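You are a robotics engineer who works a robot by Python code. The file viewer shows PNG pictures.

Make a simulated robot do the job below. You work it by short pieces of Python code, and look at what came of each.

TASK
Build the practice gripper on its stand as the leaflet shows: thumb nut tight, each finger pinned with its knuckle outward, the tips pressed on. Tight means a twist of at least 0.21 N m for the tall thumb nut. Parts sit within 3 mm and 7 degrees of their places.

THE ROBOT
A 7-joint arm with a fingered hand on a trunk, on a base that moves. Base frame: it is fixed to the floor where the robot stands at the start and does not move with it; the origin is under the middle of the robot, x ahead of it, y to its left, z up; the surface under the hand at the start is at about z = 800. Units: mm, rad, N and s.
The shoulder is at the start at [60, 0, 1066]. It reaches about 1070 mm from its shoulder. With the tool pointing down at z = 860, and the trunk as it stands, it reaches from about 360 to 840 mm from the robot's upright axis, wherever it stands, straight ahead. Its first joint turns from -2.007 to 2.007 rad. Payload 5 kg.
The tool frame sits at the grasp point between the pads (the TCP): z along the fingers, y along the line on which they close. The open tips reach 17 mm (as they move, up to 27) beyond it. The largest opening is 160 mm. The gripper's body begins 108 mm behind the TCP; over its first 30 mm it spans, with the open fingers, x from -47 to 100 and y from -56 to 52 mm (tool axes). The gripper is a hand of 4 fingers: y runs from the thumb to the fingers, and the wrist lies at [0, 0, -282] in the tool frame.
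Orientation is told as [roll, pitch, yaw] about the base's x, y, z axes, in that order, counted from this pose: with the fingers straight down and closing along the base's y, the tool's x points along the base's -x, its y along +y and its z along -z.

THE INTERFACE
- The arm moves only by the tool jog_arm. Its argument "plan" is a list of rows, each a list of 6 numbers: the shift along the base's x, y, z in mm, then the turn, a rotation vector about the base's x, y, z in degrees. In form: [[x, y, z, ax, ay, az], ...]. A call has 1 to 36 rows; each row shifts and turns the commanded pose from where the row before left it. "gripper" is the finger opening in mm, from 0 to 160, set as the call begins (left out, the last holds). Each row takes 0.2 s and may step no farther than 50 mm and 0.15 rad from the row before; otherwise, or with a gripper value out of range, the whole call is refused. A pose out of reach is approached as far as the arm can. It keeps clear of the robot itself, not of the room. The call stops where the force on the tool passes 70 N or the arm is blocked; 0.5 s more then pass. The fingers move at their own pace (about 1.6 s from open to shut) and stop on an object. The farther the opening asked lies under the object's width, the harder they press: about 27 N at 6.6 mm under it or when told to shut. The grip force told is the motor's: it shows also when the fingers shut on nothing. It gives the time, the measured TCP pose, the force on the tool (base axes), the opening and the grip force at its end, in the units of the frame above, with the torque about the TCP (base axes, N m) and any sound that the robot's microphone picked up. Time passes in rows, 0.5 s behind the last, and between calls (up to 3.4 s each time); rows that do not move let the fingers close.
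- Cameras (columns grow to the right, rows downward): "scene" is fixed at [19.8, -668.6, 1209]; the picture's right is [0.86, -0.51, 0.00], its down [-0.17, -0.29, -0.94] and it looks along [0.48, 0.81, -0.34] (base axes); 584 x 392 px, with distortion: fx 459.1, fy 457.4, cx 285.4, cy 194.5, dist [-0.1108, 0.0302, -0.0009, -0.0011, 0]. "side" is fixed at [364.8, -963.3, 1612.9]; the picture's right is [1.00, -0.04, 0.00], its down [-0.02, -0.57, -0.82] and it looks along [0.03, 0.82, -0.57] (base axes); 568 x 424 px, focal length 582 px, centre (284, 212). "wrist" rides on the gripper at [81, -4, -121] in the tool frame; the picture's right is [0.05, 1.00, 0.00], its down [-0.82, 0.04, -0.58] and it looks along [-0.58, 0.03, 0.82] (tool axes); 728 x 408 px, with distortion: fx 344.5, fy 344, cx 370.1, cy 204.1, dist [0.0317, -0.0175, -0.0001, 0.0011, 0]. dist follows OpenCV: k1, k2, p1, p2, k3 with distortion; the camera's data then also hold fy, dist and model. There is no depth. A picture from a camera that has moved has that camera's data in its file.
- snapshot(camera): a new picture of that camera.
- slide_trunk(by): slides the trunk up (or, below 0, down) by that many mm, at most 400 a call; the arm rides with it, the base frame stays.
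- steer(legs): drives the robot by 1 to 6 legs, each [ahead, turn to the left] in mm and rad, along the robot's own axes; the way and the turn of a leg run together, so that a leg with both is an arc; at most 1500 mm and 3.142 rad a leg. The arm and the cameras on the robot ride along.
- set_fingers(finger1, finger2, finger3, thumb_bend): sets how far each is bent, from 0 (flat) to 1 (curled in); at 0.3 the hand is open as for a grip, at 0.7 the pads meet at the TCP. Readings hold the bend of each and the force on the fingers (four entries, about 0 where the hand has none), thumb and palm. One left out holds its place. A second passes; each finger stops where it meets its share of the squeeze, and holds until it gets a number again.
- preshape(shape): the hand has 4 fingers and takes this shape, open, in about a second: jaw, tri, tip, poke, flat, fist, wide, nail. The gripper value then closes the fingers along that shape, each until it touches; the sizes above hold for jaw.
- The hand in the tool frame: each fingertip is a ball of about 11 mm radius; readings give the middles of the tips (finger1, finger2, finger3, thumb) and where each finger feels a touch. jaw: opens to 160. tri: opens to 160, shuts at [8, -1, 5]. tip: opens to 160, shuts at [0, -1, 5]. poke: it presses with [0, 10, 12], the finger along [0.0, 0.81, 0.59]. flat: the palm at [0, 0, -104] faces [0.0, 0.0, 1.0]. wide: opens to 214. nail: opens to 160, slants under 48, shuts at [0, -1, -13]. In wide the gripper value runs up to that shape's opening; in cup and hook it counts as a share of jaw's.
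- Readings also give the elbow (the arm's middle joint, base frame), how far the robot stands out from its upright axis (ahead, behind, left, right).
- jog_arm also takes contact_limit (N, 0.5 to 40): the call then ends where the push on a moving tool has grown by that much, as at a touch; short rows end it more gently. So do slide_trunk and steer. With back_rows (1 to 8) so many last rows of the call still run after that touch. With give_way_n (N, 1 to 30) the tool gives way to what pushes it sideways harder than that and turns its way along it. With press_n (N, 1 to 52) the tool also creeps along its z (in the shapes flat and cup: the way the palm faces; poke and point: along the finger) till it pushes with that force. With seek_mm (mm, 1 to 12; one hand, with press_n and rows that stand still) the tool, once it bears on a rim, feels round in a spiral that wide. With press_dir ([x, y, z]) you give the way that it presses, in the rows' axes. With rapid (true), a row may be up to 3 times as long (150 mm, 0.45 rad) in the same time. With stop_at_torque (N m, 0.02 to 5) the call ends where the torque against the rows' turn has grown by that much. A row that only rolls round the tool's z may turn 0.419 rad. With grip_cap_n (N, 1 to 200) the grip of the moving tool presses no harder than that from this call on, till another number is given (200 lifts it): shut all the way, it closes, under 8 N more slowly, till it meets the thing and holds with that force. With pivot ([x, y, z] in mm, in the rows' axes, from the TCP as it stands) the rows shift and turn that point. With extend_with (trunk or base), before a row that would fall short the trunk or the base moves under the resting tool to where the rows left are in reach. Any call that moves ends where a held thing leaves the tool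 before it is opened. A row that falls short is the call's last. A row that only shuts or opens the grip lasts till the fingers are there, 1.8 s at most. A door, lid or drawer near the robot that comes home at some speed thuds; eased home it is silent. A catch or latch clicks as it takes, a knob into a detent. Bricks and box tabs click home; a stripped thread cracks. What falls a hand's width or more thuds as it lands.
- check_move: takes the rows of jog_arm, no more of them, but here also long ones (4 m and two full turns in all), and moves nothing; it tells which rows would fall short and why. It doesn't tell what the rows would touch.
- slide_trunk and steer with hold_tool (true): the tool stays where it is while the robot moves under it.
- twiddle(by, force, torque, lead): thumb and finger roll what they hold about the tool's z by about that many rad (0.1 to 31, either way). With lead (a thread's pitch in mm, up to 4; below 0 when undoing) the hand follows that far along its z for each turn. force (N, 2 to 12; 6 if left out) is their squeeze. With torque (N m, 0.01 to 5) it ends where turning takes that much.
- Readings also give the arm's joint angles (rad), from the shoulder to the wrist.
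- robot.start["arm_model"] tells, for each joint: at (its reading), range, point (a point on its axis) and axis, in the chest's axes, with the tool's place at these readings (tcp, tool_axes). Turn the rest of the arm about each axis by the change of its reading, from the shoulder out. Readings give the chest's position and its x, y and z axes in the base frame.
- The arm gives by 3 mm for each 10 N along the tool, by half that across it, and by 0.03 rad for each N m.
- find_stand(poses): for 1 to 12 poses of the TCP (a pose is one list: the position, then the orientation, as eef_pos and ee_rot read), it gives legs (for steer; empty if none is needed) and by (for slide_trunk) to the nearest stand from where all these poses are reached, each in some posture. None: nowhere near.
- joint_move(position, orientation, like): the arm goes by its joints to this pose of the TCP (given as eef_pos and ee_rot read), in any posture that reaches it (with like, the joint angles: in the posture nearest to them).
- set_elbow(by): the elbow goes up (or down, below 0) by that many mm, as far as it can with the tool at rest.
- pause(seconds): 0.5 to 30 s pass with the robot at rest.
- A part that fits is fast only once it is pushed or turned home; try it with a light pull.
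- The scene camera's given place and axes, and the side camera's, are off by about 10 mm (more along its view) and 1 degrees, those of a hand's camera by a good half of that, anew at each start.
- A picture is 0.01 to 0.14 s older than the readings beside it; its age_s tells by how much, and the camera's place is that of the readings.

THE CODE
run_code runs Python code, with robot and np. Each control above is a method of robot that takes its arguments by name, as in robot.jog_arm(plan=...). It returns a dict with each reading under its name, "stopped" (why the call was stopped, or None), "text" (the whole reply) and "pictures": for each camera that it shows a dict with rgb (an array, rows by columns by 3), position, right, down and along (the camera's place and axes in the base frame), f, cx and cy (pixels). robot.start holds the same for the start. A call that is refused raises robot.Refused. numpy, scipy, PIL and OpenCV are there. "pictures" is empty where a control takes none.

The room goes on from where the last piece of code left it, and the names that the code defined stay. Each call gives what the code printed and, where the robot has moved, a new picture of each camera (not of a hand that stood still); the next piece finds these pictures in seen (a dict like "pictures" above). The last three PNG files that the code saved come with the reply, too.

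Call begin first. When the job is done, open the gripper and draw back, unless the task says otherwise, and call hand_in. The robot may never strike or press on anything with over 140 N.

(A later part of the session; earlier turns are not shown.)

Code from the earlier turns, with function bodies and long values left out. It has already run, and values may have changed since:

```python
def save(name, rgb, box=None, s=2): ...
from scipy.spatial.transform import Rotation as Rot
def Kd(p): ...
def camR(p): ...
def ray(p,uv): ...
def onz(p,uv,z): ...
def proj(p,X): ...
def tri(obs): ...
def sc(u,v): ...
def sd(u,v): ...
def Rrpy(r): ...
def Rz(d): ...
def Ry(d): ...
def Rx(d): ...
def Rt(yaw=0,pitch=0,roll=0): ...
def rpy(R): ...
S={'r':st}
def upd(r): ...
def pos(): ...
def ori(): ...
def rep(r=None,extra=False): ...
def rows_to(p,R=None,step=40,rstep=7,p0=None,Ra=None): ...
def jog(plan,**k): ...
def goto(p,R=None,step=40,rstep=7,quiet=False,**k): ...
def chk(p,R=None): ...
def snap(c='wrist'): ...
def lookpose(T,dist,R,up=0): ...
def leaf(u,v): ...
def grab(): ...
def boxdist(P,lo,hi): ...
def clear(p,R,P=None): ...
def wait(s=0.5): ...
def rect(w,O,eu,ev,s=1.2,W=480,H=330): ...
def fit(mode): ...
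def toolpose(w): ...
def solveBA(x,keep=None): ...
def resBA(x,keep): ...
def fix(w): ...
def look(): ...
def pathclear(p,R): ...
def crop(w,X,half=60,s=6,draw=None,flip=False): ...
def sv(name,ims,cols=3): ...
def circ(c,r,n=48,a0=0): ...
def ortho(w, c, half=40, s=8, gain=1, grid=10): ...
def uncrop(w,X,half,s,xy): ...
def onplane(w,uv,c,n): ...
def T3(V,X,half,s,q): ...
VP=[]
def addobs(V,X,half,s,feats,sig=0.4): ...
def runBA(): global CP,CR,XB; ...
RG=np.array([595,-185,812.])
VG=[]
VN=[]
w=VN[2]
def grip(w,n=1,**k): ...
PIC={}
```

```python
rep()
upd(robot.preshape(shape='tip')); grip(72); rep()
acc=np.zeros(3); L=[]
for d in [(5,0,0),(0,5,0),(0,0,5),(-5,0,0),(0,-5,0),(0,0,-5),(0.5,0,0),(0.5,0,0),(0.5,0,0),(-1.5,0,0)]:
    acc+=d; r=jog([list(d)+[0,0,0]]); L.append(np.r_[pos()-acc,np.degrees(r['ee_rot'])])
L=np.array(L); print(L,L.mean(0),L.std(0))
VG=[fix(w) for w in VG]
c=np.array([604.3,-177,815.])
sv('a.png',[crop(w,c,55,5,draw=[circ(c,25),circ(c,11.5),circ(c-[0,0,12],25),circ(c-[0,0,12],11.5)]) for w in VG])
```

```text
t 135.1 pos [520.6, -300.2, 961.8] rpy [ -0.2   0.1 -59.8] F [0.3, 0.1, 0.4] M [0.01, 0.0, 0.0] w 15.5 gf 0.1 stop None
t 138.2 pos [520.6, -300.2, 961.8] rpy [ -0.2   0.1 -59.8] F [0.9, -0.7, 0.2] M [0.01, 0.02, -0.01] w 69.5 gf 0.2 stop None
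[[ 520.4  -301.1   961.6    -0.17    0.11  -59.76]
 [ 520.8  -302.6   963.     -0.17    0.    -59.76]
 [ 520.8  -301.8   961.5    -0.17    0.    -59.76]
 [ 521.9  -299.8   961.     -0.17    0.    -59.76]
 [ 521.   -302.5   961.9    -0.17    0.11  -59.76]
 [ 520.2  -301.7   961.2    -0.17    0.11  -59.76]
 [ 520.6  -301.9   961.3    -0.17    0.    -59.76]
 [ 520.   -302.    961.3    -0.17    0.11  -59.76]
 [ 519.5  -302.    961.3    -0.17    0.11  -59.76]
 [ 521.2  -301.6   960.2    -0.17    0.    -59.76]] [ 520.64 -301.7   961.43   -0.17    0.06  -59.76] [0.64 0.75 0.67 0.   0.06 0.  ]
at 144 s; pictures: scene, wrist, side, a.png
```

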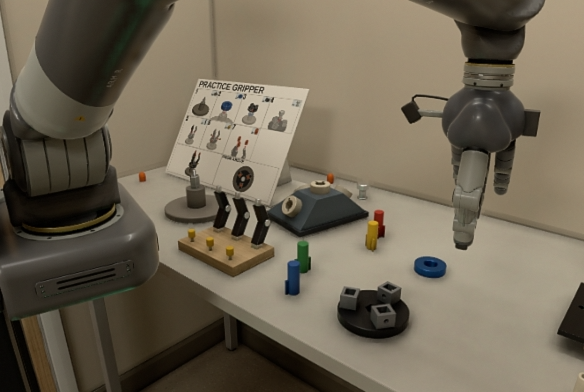

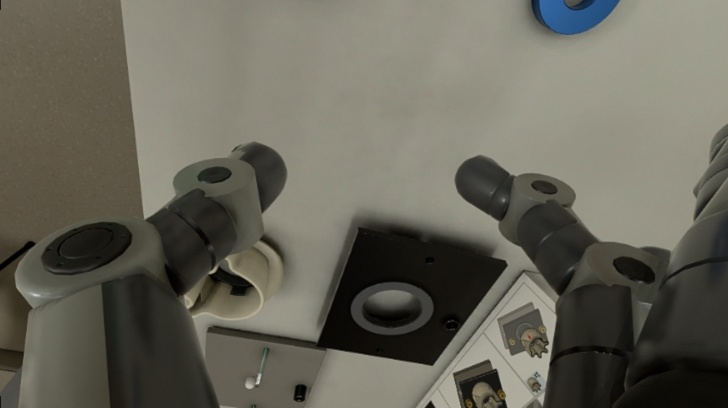

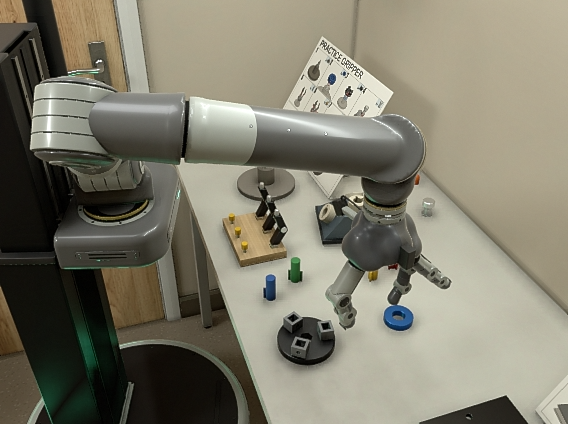

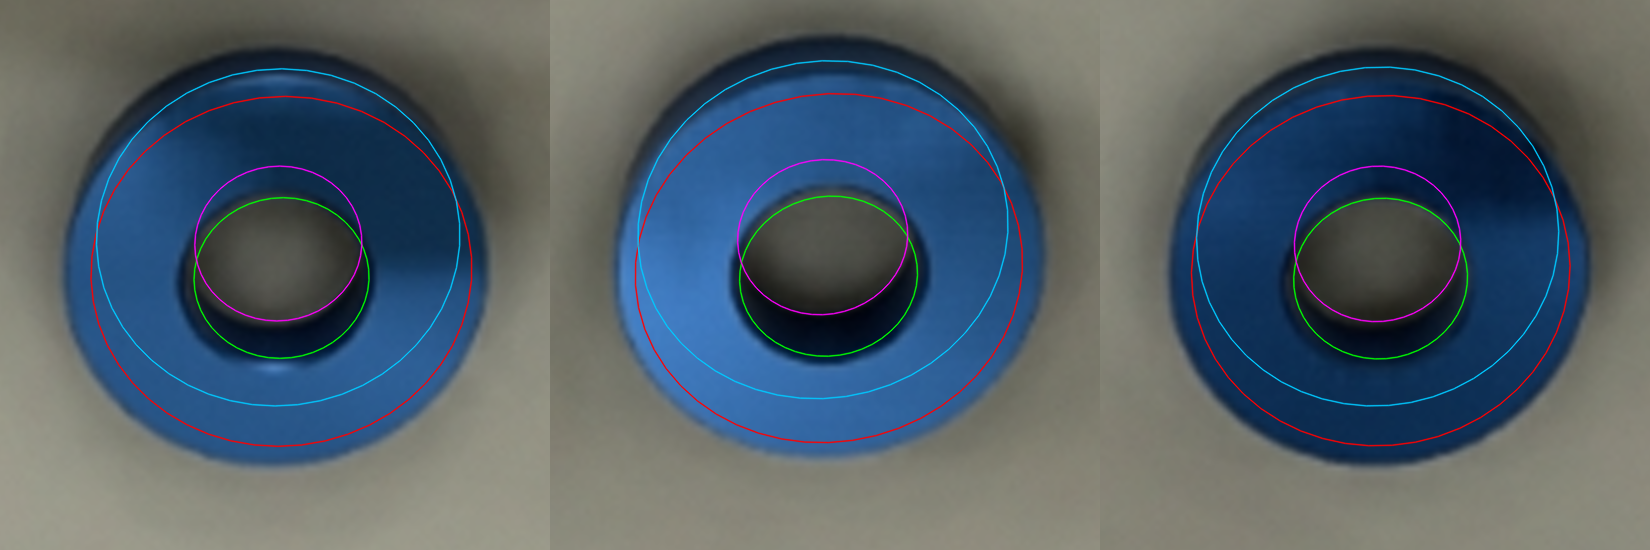

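```python
C={'p':L.mean(0)[:3].copy(),'R':ori(),'n':8}
def resync(): C['p']=pos(); C['R']=ori(); C['n']=1
def run(rows,free=True,**k):
    r=jog(rows,**k)
    if r['stopped'] or any(a in k for a in('press_n','give_way_n','pivot')): resync(); return r
    for x in rows:
        C['p']=C['p']+np.array(x[:3]); C['R']=Rot.from_rotvec(x[3:],degrees=True).as_matrix()@C['R']
    if free and np.abs(np.array(rows)).sum()>0:
        if np.linalg.norm(pos()-C['p'])>5: print('!! off by',pos()-C['p']); resync(); return r
        C['n']=min(C['n']+1,6); g=1/C['n']
        C['p']=C['p']+g*(pos()-C['p']); C['R']=Rot.from_rotvec(g*Rot.from_matrix(ori()@C['R'].T).as_rotvec()).as_matrix()@C['R']
    return r
def mv(p=None,R=None,step=35,rstep=6,quiet=False,free=True,tail=1,**k):
    p=C['p'] if p is None else p
    rows=rows_to(p,R,step,rstep,C['p'],C['R'])+[[0]*6]*tail
    while rows:
        r=run(rows[:36],free=free,**k); rows=rows[36:]
        if r['stopped']: break
    if not quiet: rep()
    return r
def dv(d,**k): return mv(C['p']+np.array(d,float),**k)
def look():
    wait(0.5); w=fix(grab()); w['cp']=C['p'].copy(); w['cR']=C['R'].copy(); return w
def touchinfo():
    r=S['r']; print([l for l in r['text'].split('\n') if any(l.startswith(a) for a in('finger','touch','sound','mean','width','stop','heard')) or ':' not in l])
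RGC=np.array([604.1,-177.0,815.])
mv([RGC[0],RGC[1],880],Rt(-80),gripper=78)
mv([RGC[0],RGC[1],835])
w=look()
r=dv([0,0,-22],step=2,contact_limit=3,tail=0); rep(extra=True)
sv('a.png',[crop(w,RGC,110,4,draw=[circ(RGC,28),circ(RGC,12.5)])])
```

```text
t 145.0 pos [602.2, -177.5, 879.1] rpy [ -0.2   0.1 -80.2] F [-0.1, 0.8, -0.5] M [0.01, -0.03, -0.01] w 76.8 gf 0.2 stop None
t 146.1 pos [604.1, -177.6, 835.3] rpy [ -0.1   0.  -80.1] F [-0.9, -0.3, 0.7] M [0.01, 0.01, 0.02] w 76.8 gf 0.0 stop None
t 149.2 pos [604.5, -176.2, 819.2] rpy [  0.    0.  -80.1] F [-1.0, 0.0, 0.3] M [0.0, -0.05, -0.04] w 77.1 gf 0.0 stop stopped in row 10: the force on the tool changed by as much as was asked; the commanded pose now lies on the row's line, as far along as the tool got
t 149.2 pos [604.5, -176.2, 819.2] rpy [  0.    0.  -80.1] F [-1.0, 0.0, 0.3] M [0.0, -0.05, -0.04] w 77.1 gf 0.0 stop stopped in row 10: the force on the tool changed by as much as was asked; the commanded pose now lies on the row's line, as far along as the tool got
clock: 149.2
eef_pos: [604.5, -176.2, 819.2]
ee_rot: [0.0, 0.0, -1.398]
force: [-1.0, 0.0, 0.3]
moment: [0.0, -0.05, -0.04]
width: 77.1
finger_force: 0.0
shape: tip
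bend: [0.01, 0.51, 0.02, 0.51]
finger forces: [0.1, 1.1, 0.0, 0.0, 0.1, 0.0]
fingertips: [[29.7, 125.7, -15.0], [-0.6, 48.7, 6.3], [-30.4, 122.8, -12.8], [0.0, -50.7, 4.9]]
touch: [-, [-1.0, 49.0, 17.4], -, -]
joint angles: [1.121, 1.145, 1.262, 1.702, -1.587, 1.466, -0.152]
elbow: [248.1, -304.2, 1215.0]
joints allow a turn about the tool's z of: [3.142, -2.793]
trunk travel left (down, up): [-675.0, 315.0]
robot x, y, heading: [2.8, -0.3, 0.003]
stands out: [748.0, 302.0, 345.0, 392.0]
chest position: [-0.3, -0.0, 1066.1]
chest axes: [[1.0, 0.0, 0.0], [0.0, 1.0, 0.0001], [0.0, -0.0001, 1.0]]
stopped in row 10: the force on the tool changed by as much as was asked; the commanded pose now lies on the row's line, as far along as the tool got
at 149 s; pictures: scene, wrist, side, a.png
```

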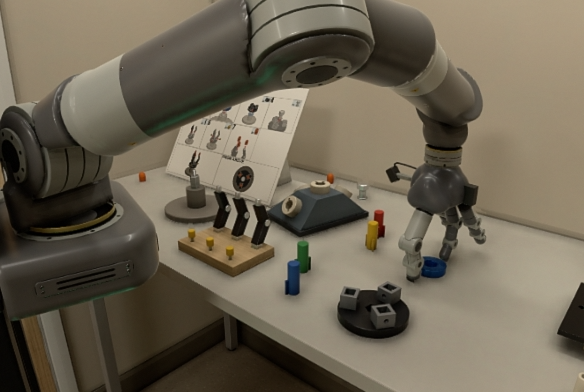

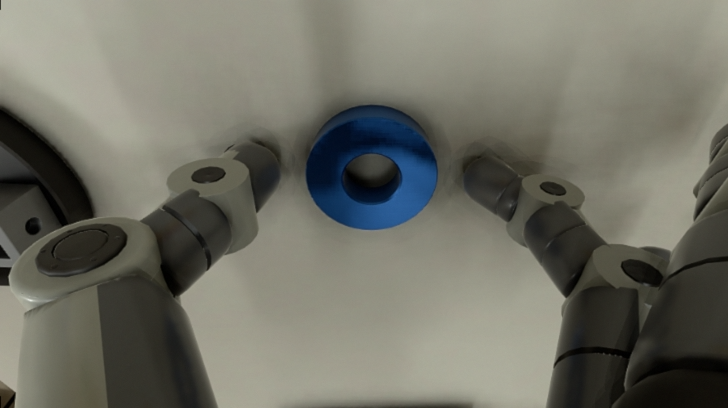

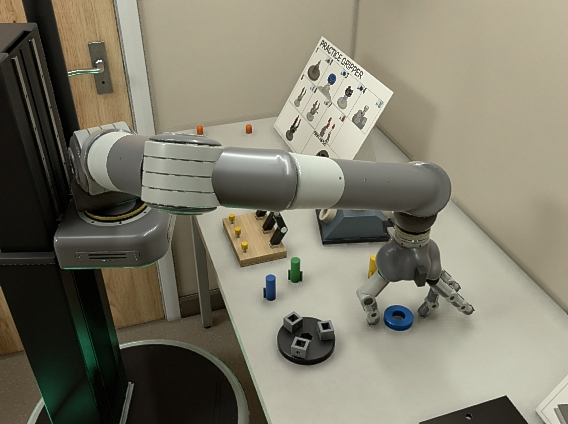

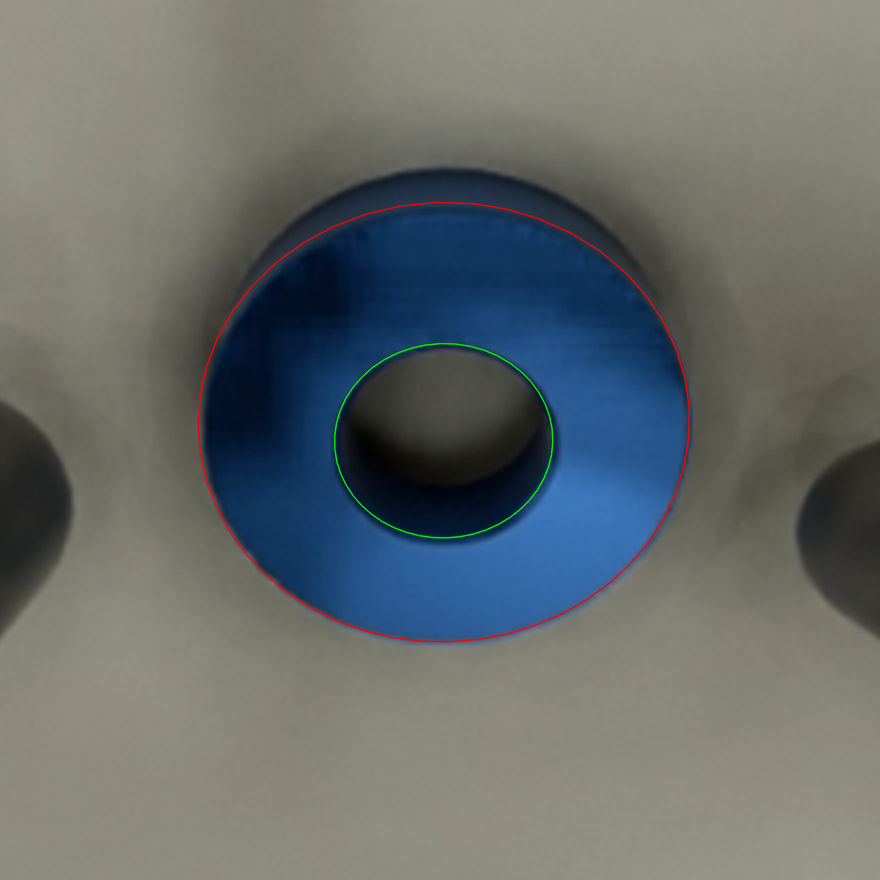

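```python
C['p'][:2]=RGC[:2]; C['n']=3
dv([0,0,0.3],free=False)
r=run([[0]*6]*3,gripper=0,grip_cap_n=12); rep(); touchinfo()
dv([0,0,24],step=6); touchinfo()
w=look()
cc=w['p']+[0,0,-4]
sv('a.png',[crop(w,cc,130,3.5,draw=[circ(cc,28),circ(cc,12.5)]),crop(snap('scene'),cc,45.5,10)],2)
```

```text
t 149.8 pos [603.5, -177.7, 818.7] rpy [  0.   0. -80.] F [-0.3, -0.7, 0.6] M [0.03, -0.09, 0.02] w 77.6 gf 0.0 stop None
t 151.9 pos [603.6, -177.7, 818.6] rpy [  0.    0.  -80.1] F [0.4, 0.4, 1.0] M [-0.01, -0.04, -0.01] w 51.2 gf 12.1 stop None
['mean force: [0.43, 0.11, 1.25]', 'width: 51.2', 'finger_force: 12.1', 'finger forces: [0.0, 11.8, 0.0, 0.0, 10.6, 0.0]', 'fingertips: [[30.2, 110.1, -4.0], [0.2, 37.0, 6.5], [-29.9, 109.6, -2.6], [0.1, -37.3, 4.0]]', 'touch: [-, [-0.1, 29.8, 7.4], -, [-1.0, -27.2, 3.4]]']
t 153.3 pos [604.4, -177.4, 844.1] rpy [ -0.1   0.  -80.1] F [-0.5, -0.3, -0.8] M [-0.03, 0.01, 0.0] w 50.8 gf 11.8 stop None
['width: 50.8', 'finger_force: 11.8', 'finger forces: [0.0, 11.0, 0.0, 0.0, 11.0, 0.0]', 'fingertips: [[30.1, 97.6, 4.1], [0.2, 37.0, 6.5], [-30.0, 105.4, 0.4], [0.1, -37.3, 4.0]]', 'touch: [-, [-0.8, 28.9, 6.7], -, [-1.2, -26.9, 3.8]]']
at 154 s; pictures: scene, wrist, side, a.png
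```

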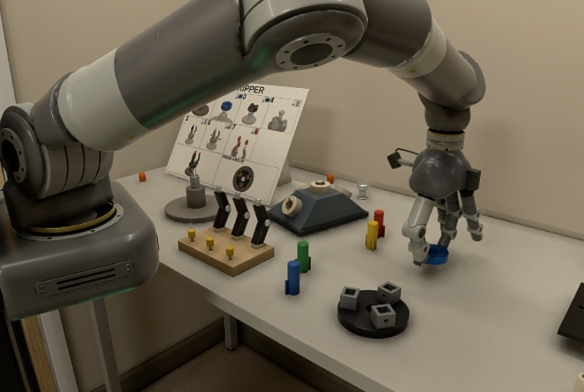

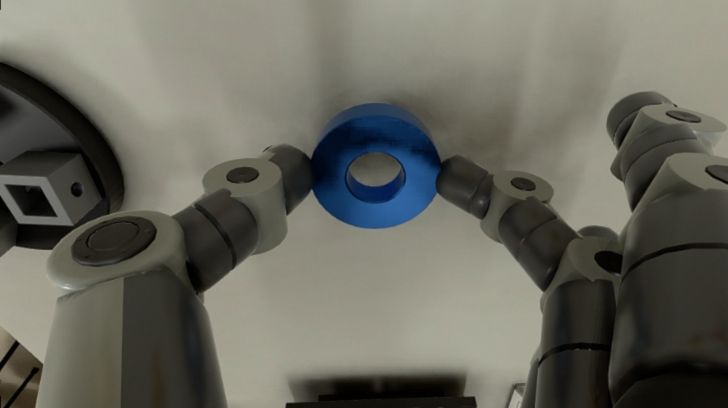

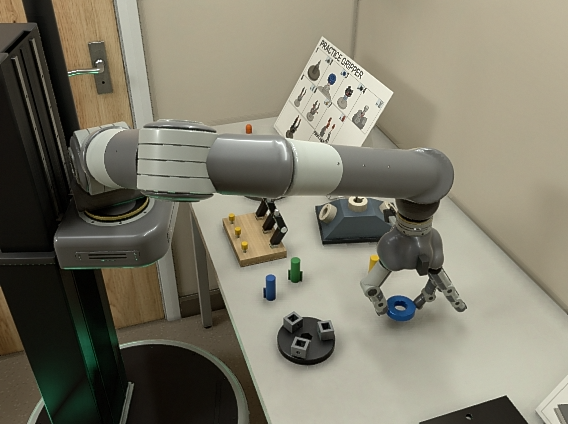

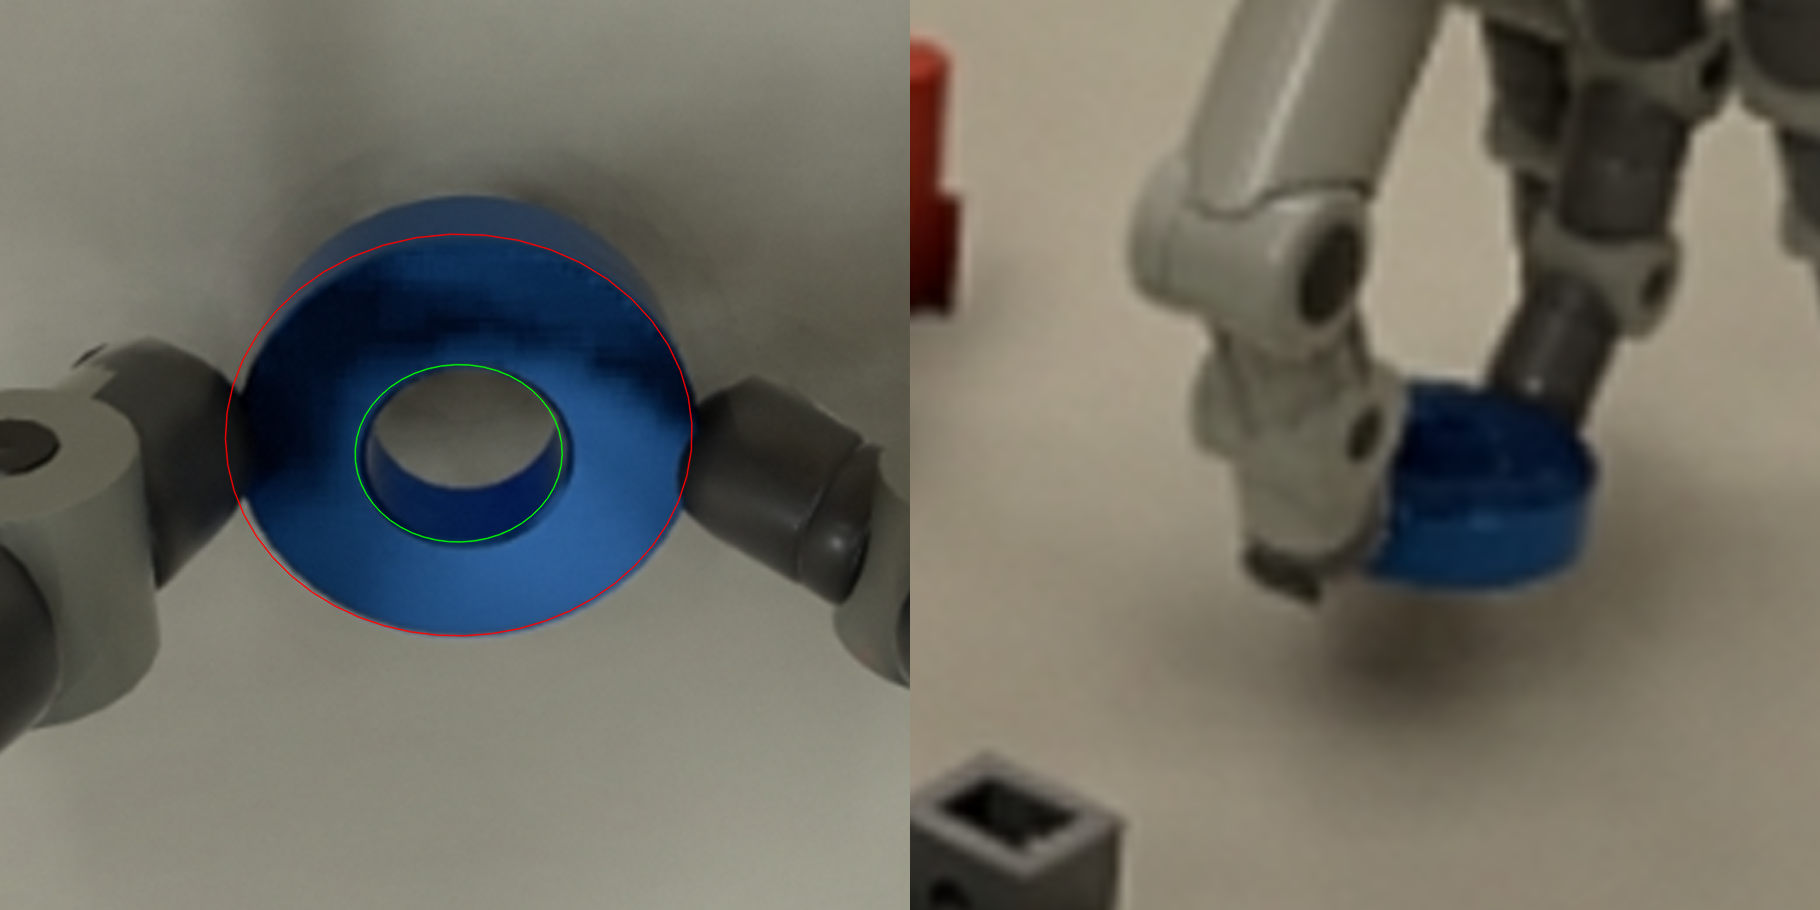

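```python
STUD=np.array([356.3,307.3,903.5])
mv([590,-170,985],step=25)
mv([420,100,985],Rt(-10),step=25,rstep=5)
R=Rt(17); off=R@np.array([0,1.1,0])
print(pathclear([356,307,985],R))
mv([STUD[0]-off[0],STUD[1]-off[1],985],R,step=25,rstep=5)
mv([STUD[0]-off[0],STUD[1]-off[1],930],step=15); touchinfo()
w=look()
cc=w['p']+w['R']@[0,1.1,4.5]
sv('a.png',[crop(w,cc,110,4,draw=[circ(cc,28),circ(cc,12.5),circ(STUD,3.5),circ(STUD-[0,0,14],9.5,6,17)]),crop(snap('side'),cc,44,10)],2)
```

```text
t 155.6 pos [592.4, -171.2, 984.5] rpy [ -0.1   0.  -80. ] F [0.7, -0.2, -0.4] M [0.07, -0.01, -0.03] w 50.8 gf 12.2 stop None
t 159.0 pos [419.4, 101.0, 985.0] rpy [ -0.2   0.1 -10.1] F [-0.2, 0.5, 0.1] M [0.0, 0.02, -0.03] w 50.7 gf 12.4 stop None
99.40056691752818
t 161.5 pos [356.8, 307.4, 982.7] rpy [ 0.2  0.  17.1] F [1.0, 0.4, -1.2] M [-0.05, 0.0, 0.0] w 50.7 gf 12.1 stop None
t 162.7 pos [355.8, 305.8, 929.2] rpy [ 0.   0.1 17. ] F [-0.3, 0.4, -1.5] M [-0.05, 0.02, 0.03] w 50.7 gf 11.5 stop None
['width: 50.7', 'finger_force: 11.5', 'finger forces: [0.0, 10.9, 0.1, 0.1, 10.8, 0.1]', 'fingertips: [[30.1, 97.6, 4.1], [0.2, 37.0, 6.5], [-30.0, 105.4, 0.4], [0.1, -37.3, 4.0]]', 'touch: [-, [-0.6, 28.7, 5.3], -, [-1.1, -27.0, 3.7]]']
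at 163 s; pictures: scene, wrist, side, a.png
```

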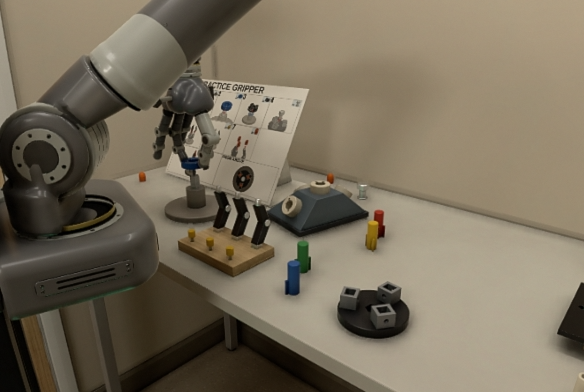

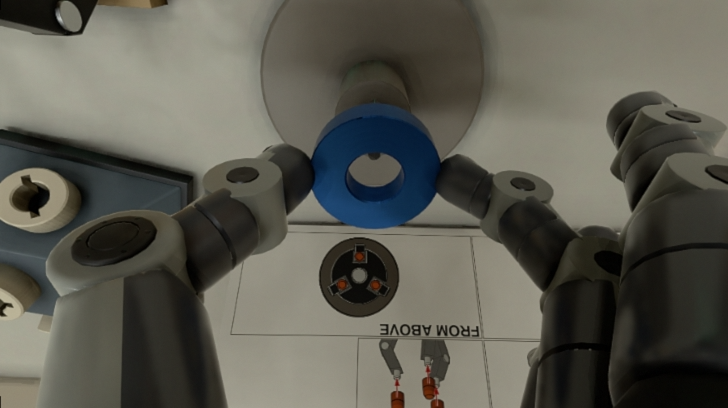

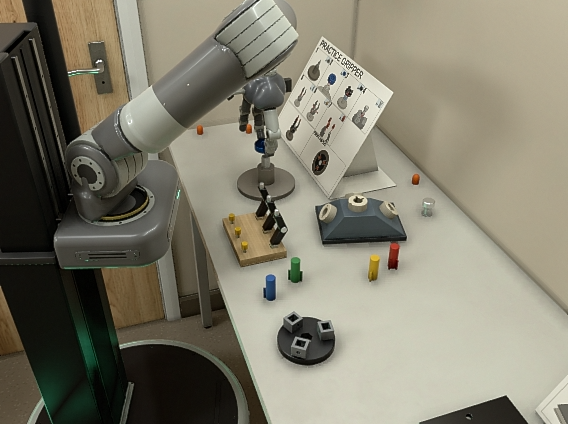

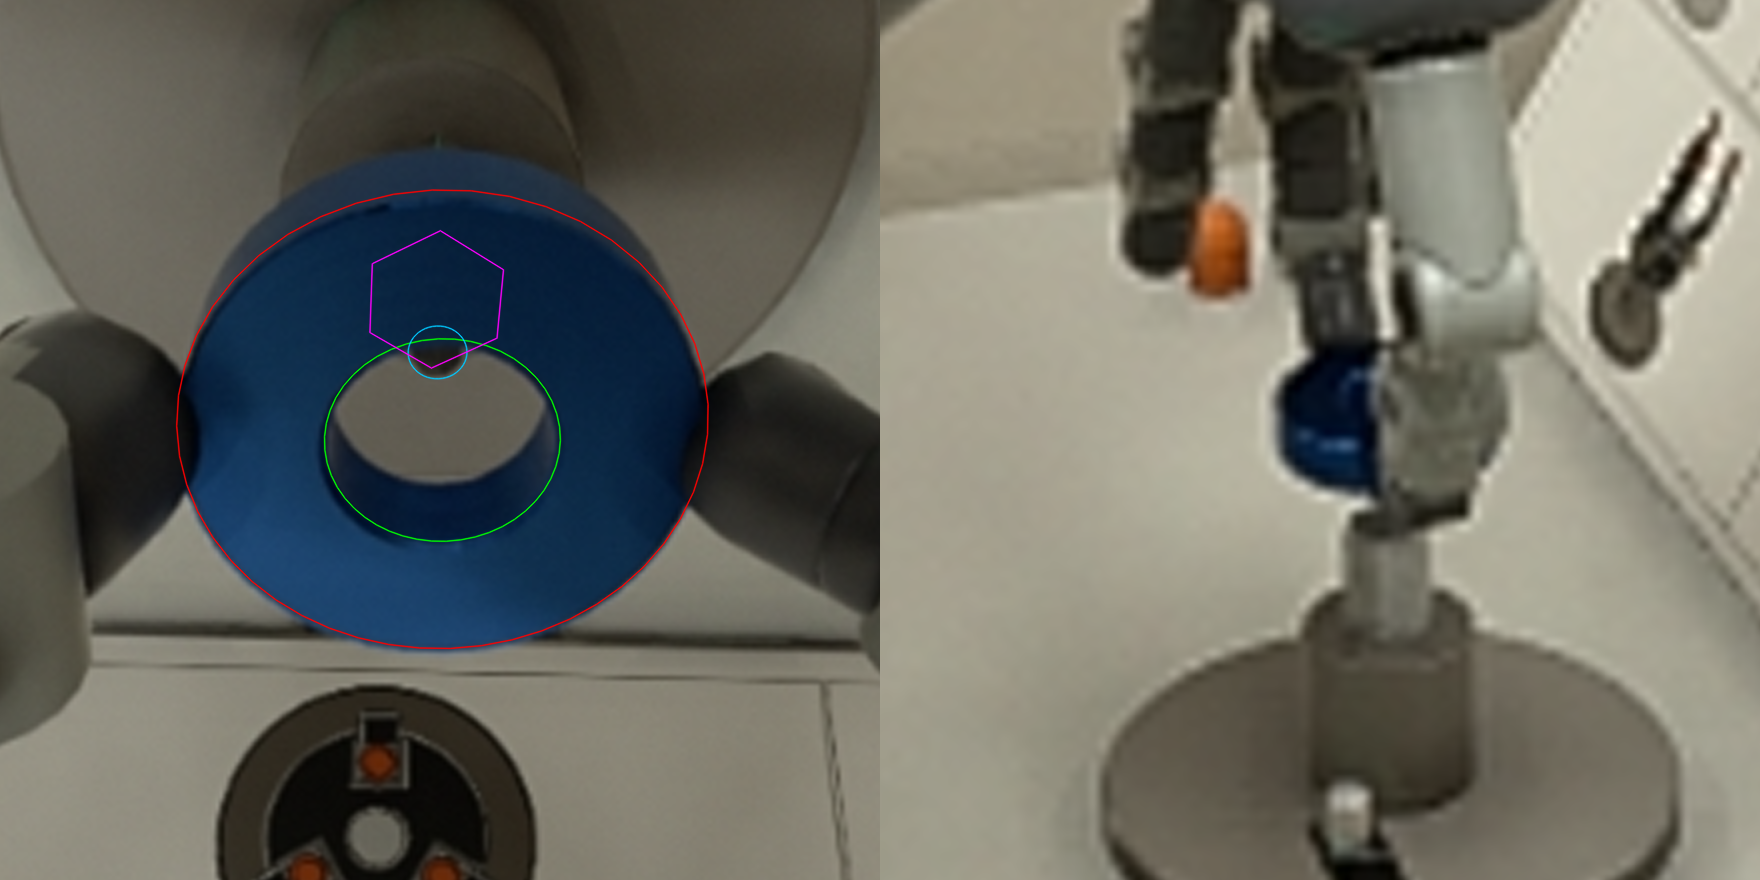

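```python
dv([0,0,-15],step=4,contact_limit=3,tail=0)
r=dv([0,0,-42],step=2,contact_limit=3,tail=0); touchinfo()
w=look()
cc=w['p']+w['R']@[0,1.1,4.5]
sv('a.png',[crop(w,cc,110,4,draw=[circ(cc,28),circ(cc,12.5),circ(STUD,3.5),circ(STUD-[0,0,14],9.5,6,17)]),crop(snap('scene'),cc,44,10)],2)
```

```text
t 164.5 pos [356.6, 307.9, 913.8] rpy [ 0.   0.1 17. ] F [0.0, -0.2, -0.1] M [0.0, -0.02, 0.0] w 50.7 gf 12.2 stop None
t 169.1 pos [357.6, 306.7, 879.7] rpy [ 0.1  0.1 17. ] F [0.4, -0.8, -0.3] M [0.01, -0.02, 0.0] w 50.7 gf 12.2 stop stopped in row 20: the force on the tool changed by as much as was asked; the commanded pose now lies on the row's line, as far along as the tool got
['width: 50.7', 'finger_force: 12.2', 'finger forces: [0.1, 11.6, 0.0, 0.0, 11.5, 0.0]', 'fingertips: [[30.1, 97.6, 4.1], [0.2, 37.0, 6.5], [-30.0, 105.4, 0.4], [0.1, -37.3, 4.0]]', 'touch: [-, [-0.4, 29.2, 5.7], -, [-0.5, -27.5, 4.0]]', "stopped in row 20: the force on the tool changed by as much as was asked; the commanded pose now lies on the row's line, as far along as the tool got"]
at 170 s; pictures: scene, wrist, side, a.png
```

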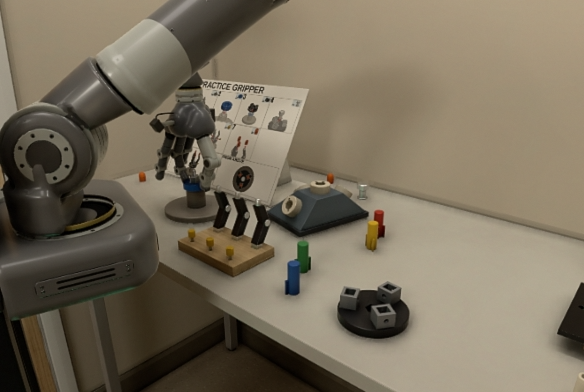

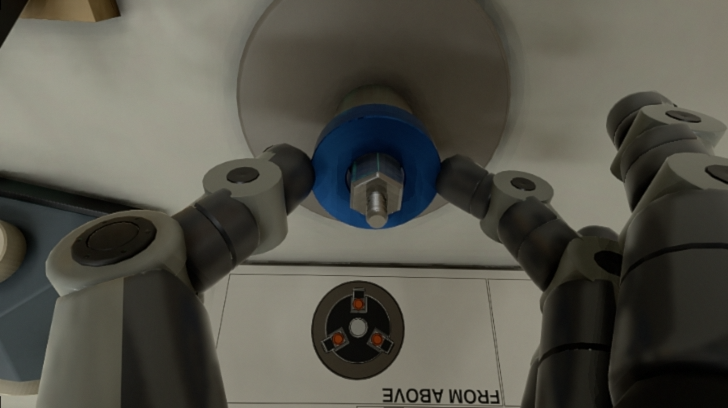

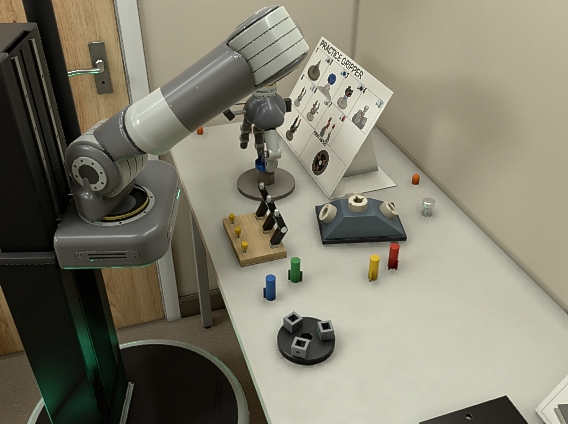

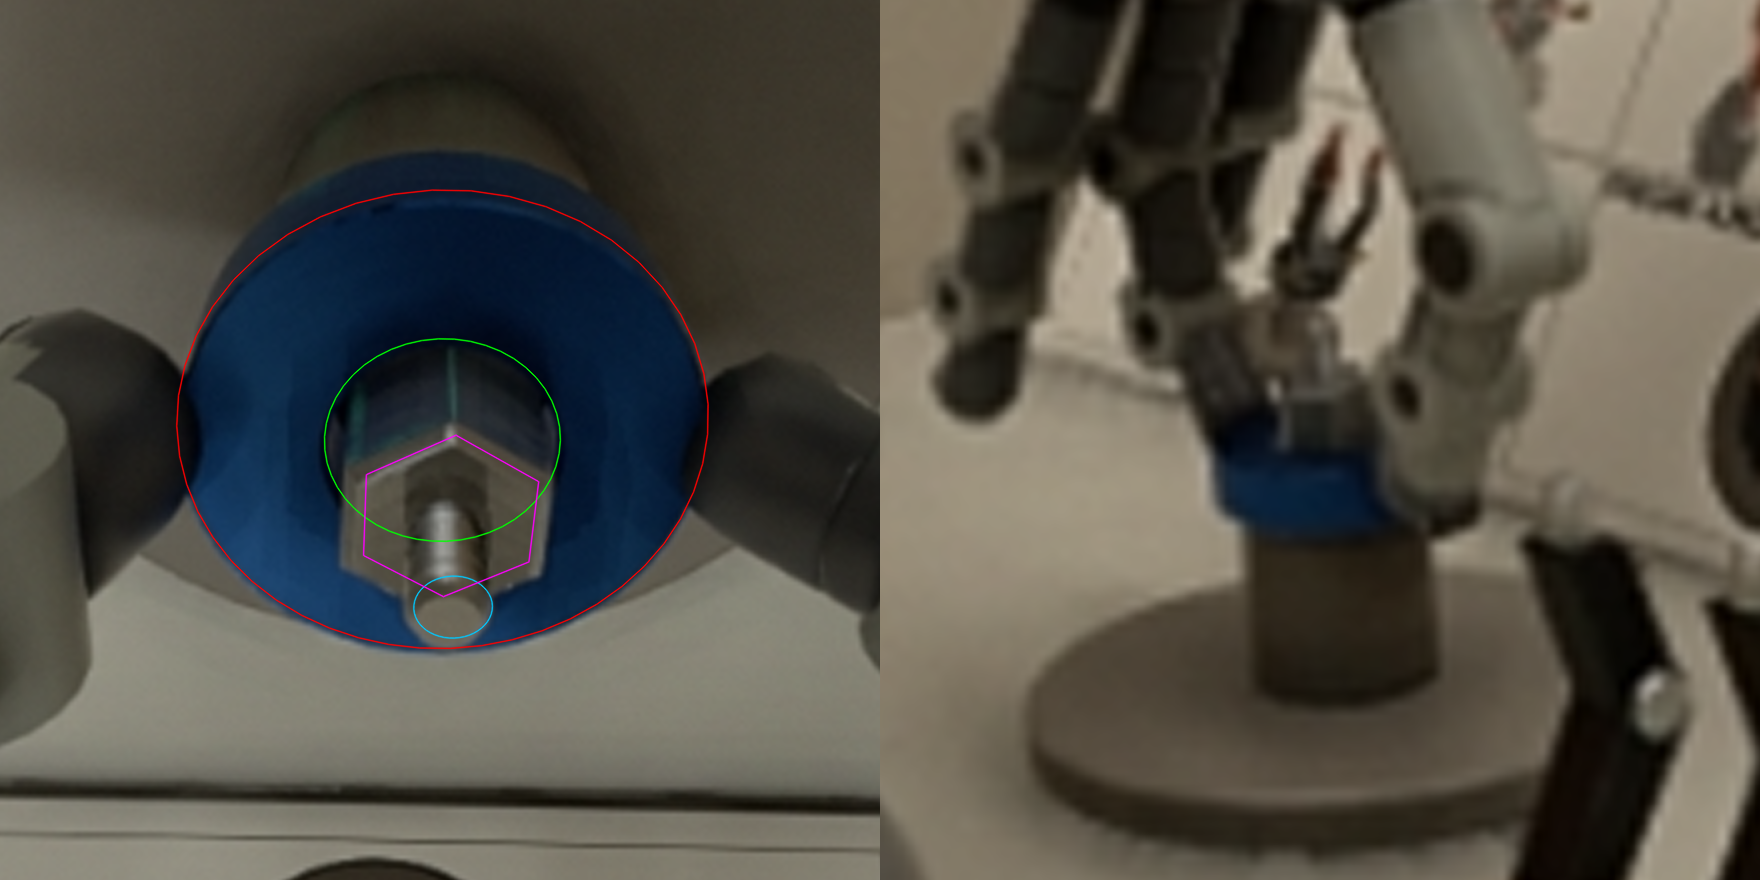

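```python
run([[0]*6]*2,gripper=75); rep()
VS2=[]
dv([0,0,50],step=15); VS2.append(look())
mv(C['p']+[0,0,10],Rt(-30)); VS2.append(look())
mv(C['p']+[0,0,0],Rt(60)); VS2.append(look())
def palm_model(c,a,zt,zs,rd=52):
    c=np.array([c[0],c[1],zt]); out=[circ(c,rd),circ(c,12,6,a)]
    for k in range(3):
        Rk=Rz(a+120*k)
        for hr,ht in((7.3,8.3),(12,13)):
            out.append(np.array([[36+i*hr,j*ht,zs-zt] for i,j in[(1,1),(1,-1),(-1,-1),(-1,1),(1,1)]])@Rk.T+c)
    return out
VP=[fix(w) for w in VP]
PC=np.array([424.8,-229.5,816])
sv('a.png',[crop(w,PC,85,4,draw=palm_model(PC,9.3,816,838.5)+[circ(PC-[0,0,14],12,6,9.3),circ(PC-[0,0,14],52)]) for w in VP],2)
sv('b.png',[crop(w,STUD-[0,0,10],40,7,draw=[circ(STUD,3.5),circ(STUD-[0,0,14],9.5,6,17),circ(STUD-[0,0,27.5],28)]) for w in VS2])
```

```text
t 171.3 pos [357.6, 306.7, 879.8] rpy [ 0.   0.1 17. ] F [0.2, -0.7, -0.1] M [-0.01, -0.04, 0.02] w 74.3 gf 0.0 stop None
t 172.5 pos [355.5, 306.4, 928.6] rpy [ 0.1  0.1 17. ] F [-0.3, -0.1, 0.3] M [-0.01, 0.01, -0.01] w 74.3 gf 0.1 stop None
t 175.1 pos [356.6, 307.0, 935.8] rpy [ -0.1  -0.2 -30.2] F [-1.2, 0.2, -0.4] M [0.02, 0.04, 0.01] w 74.3 gf 0.1 stop None
t 179.2 pos [356.2, 306.0, 938.3] rpy [-0.1 -0.3 60.2] F [-0.5, -0.1, -0.3] M [0.02, -0.02, 0.0] w 74.3 gf 0.0 stop None
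at 180 s; pictures: scene, wrist, side, a.png, b.png
```

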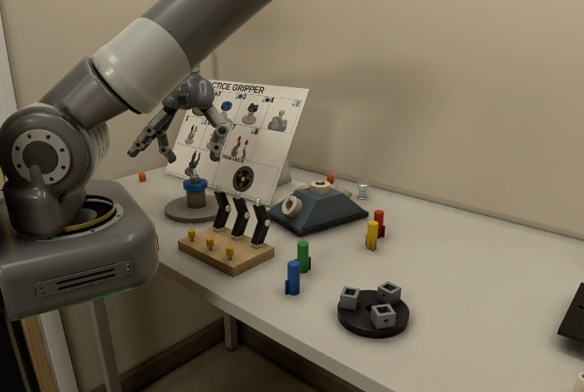

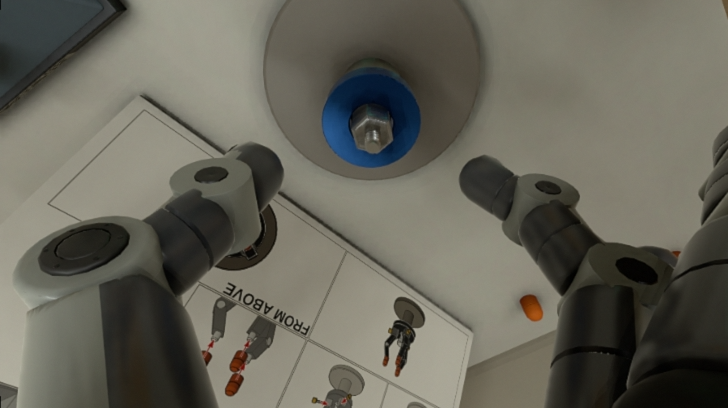

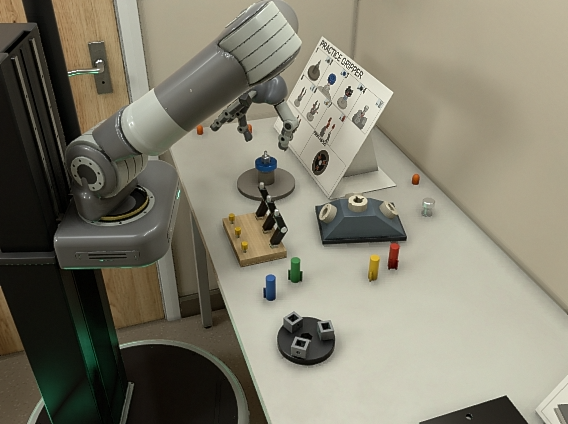

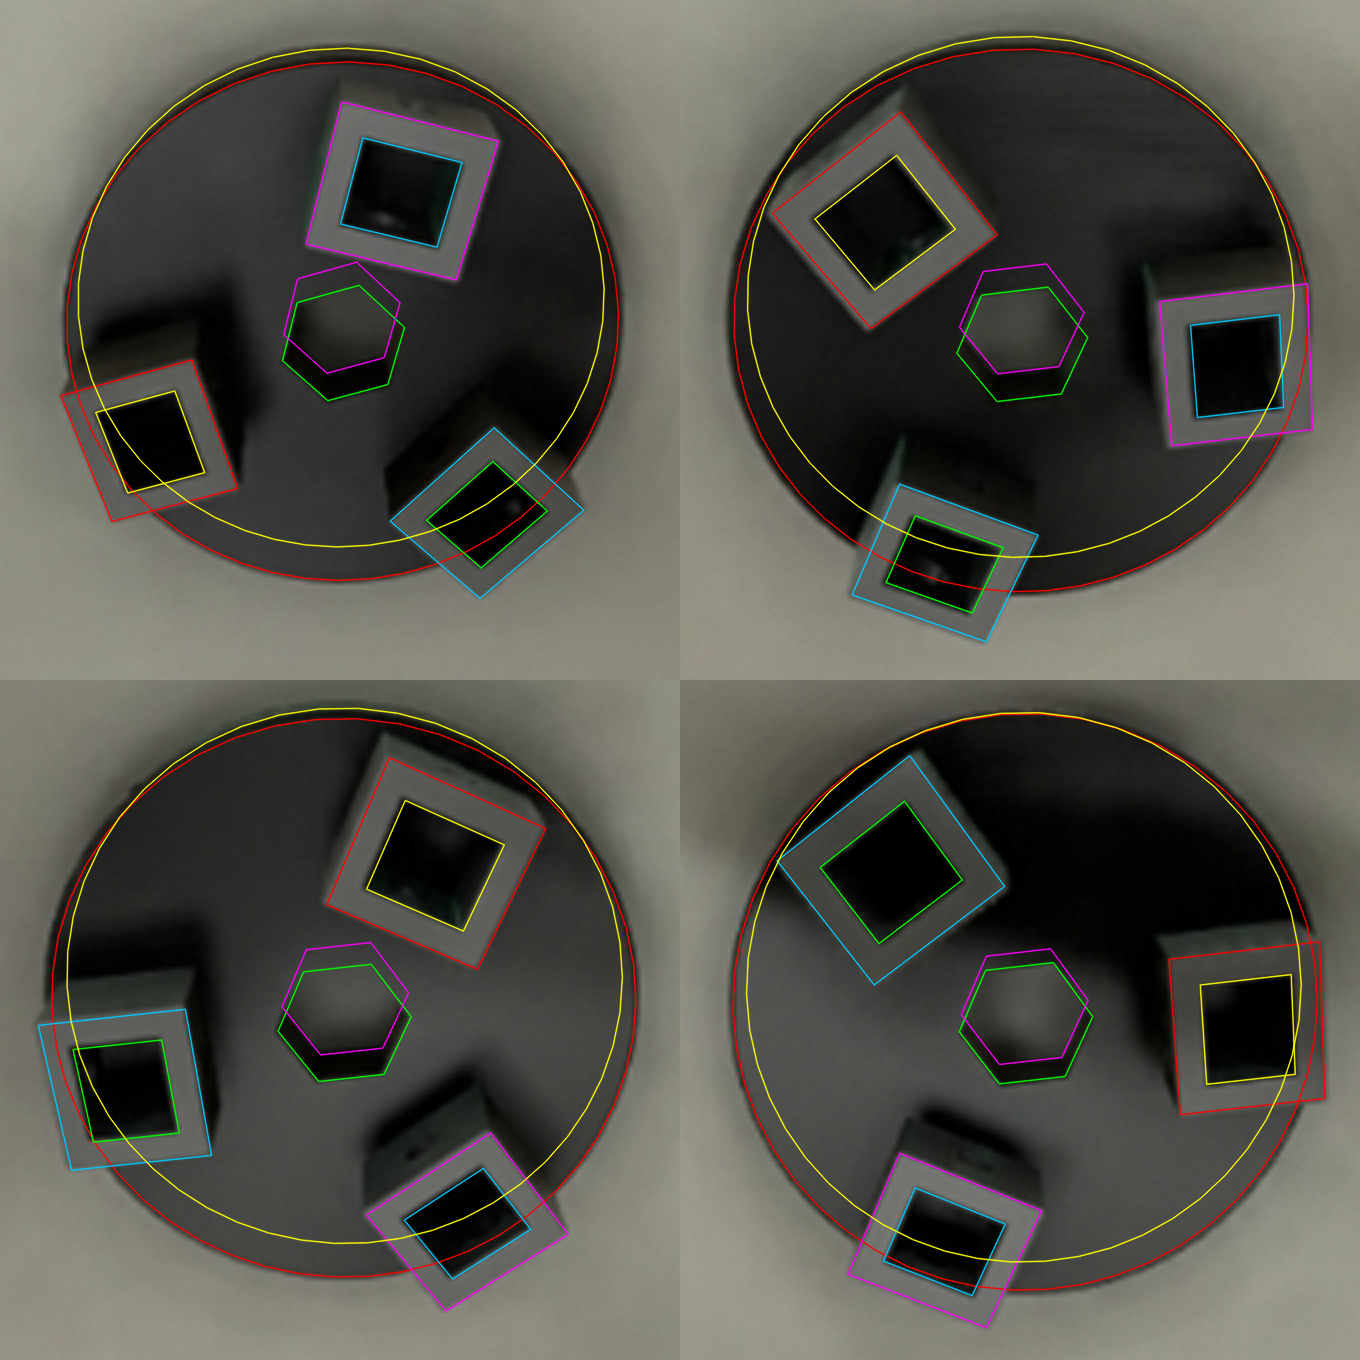

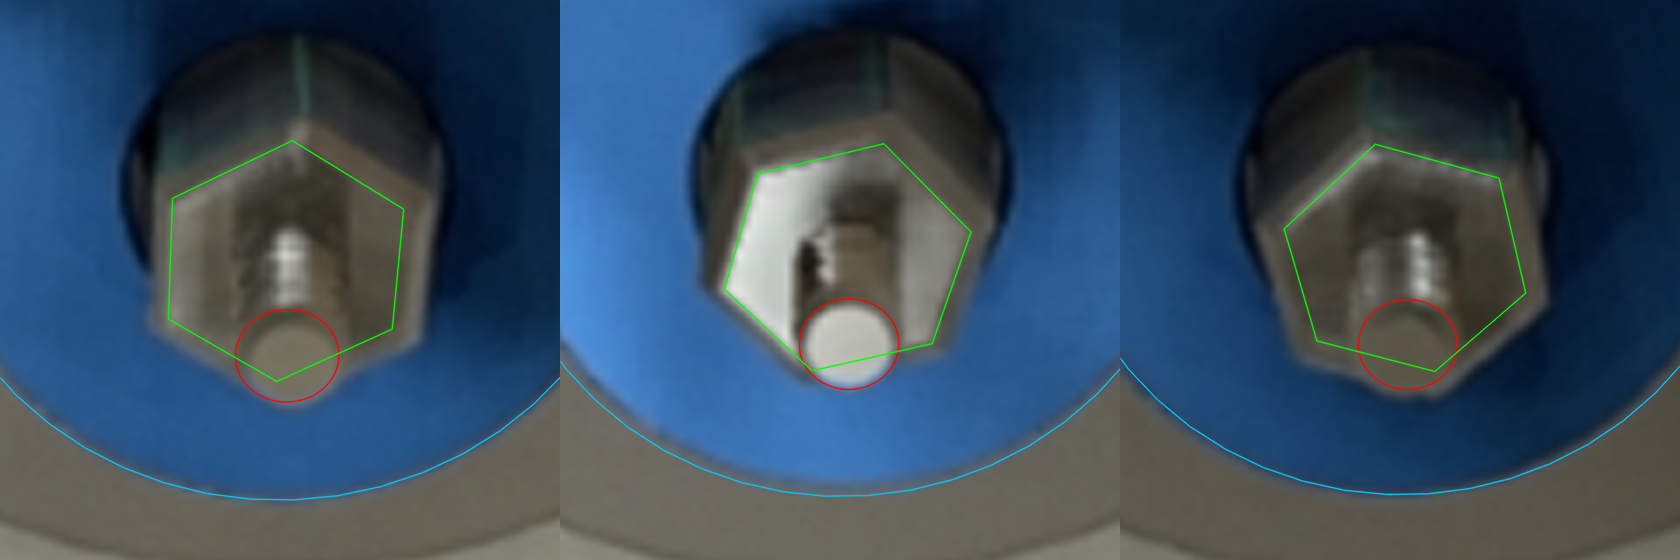

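```python
mv([350,300,1000],Rt(17)); mv([400,-50,1000],Rt(-30))
mv([PC[0],PC[1],930],Rt(-50.7))
upd(robot.preshape(shape='jaw')); grip(126)
mv([PC[0],PC[1],850]); w=look()
sv('a.png',[crop(w,PC,130,3.5,draw=palm_model(PC,9.3,816,838.5))])
```

```text
t 181.9 pos [350.9, 301.9, 998.8] rpy [-0.2 -0.1 17. ] F [0.0, 0.0, -0.9] M [-0.01, -0.01, 0.03] w 74.3 gf 0.0 stop None
t 184.5 pos [400.3, -49.8, 1000.3] rpy [ -0.1   0.  -29.9] F [-0.4, 0.1, 0.9] M [0.0, 0.03, -0.01] w 74.4 gf 0.0 stop None
t 186.5 pos [424.8, -229.5, 929.9] rpy [  0.1   0.2 -50.9] F [-0.1, -0.3, -0.3] M [0.02, 0.04, 0.03] w 74.4 gf 0.0 stop None
t 190.0 pos [424.1, -229.3, 849.7] rpy [  0.    0.1 -50.9] F [-0.2, -0.2, 0.4] M [0.03, 0.02, 0.02] w 124.6 gf 0.3 stop None
at 191 s; pictures: scene, wrist, side, a.png
```

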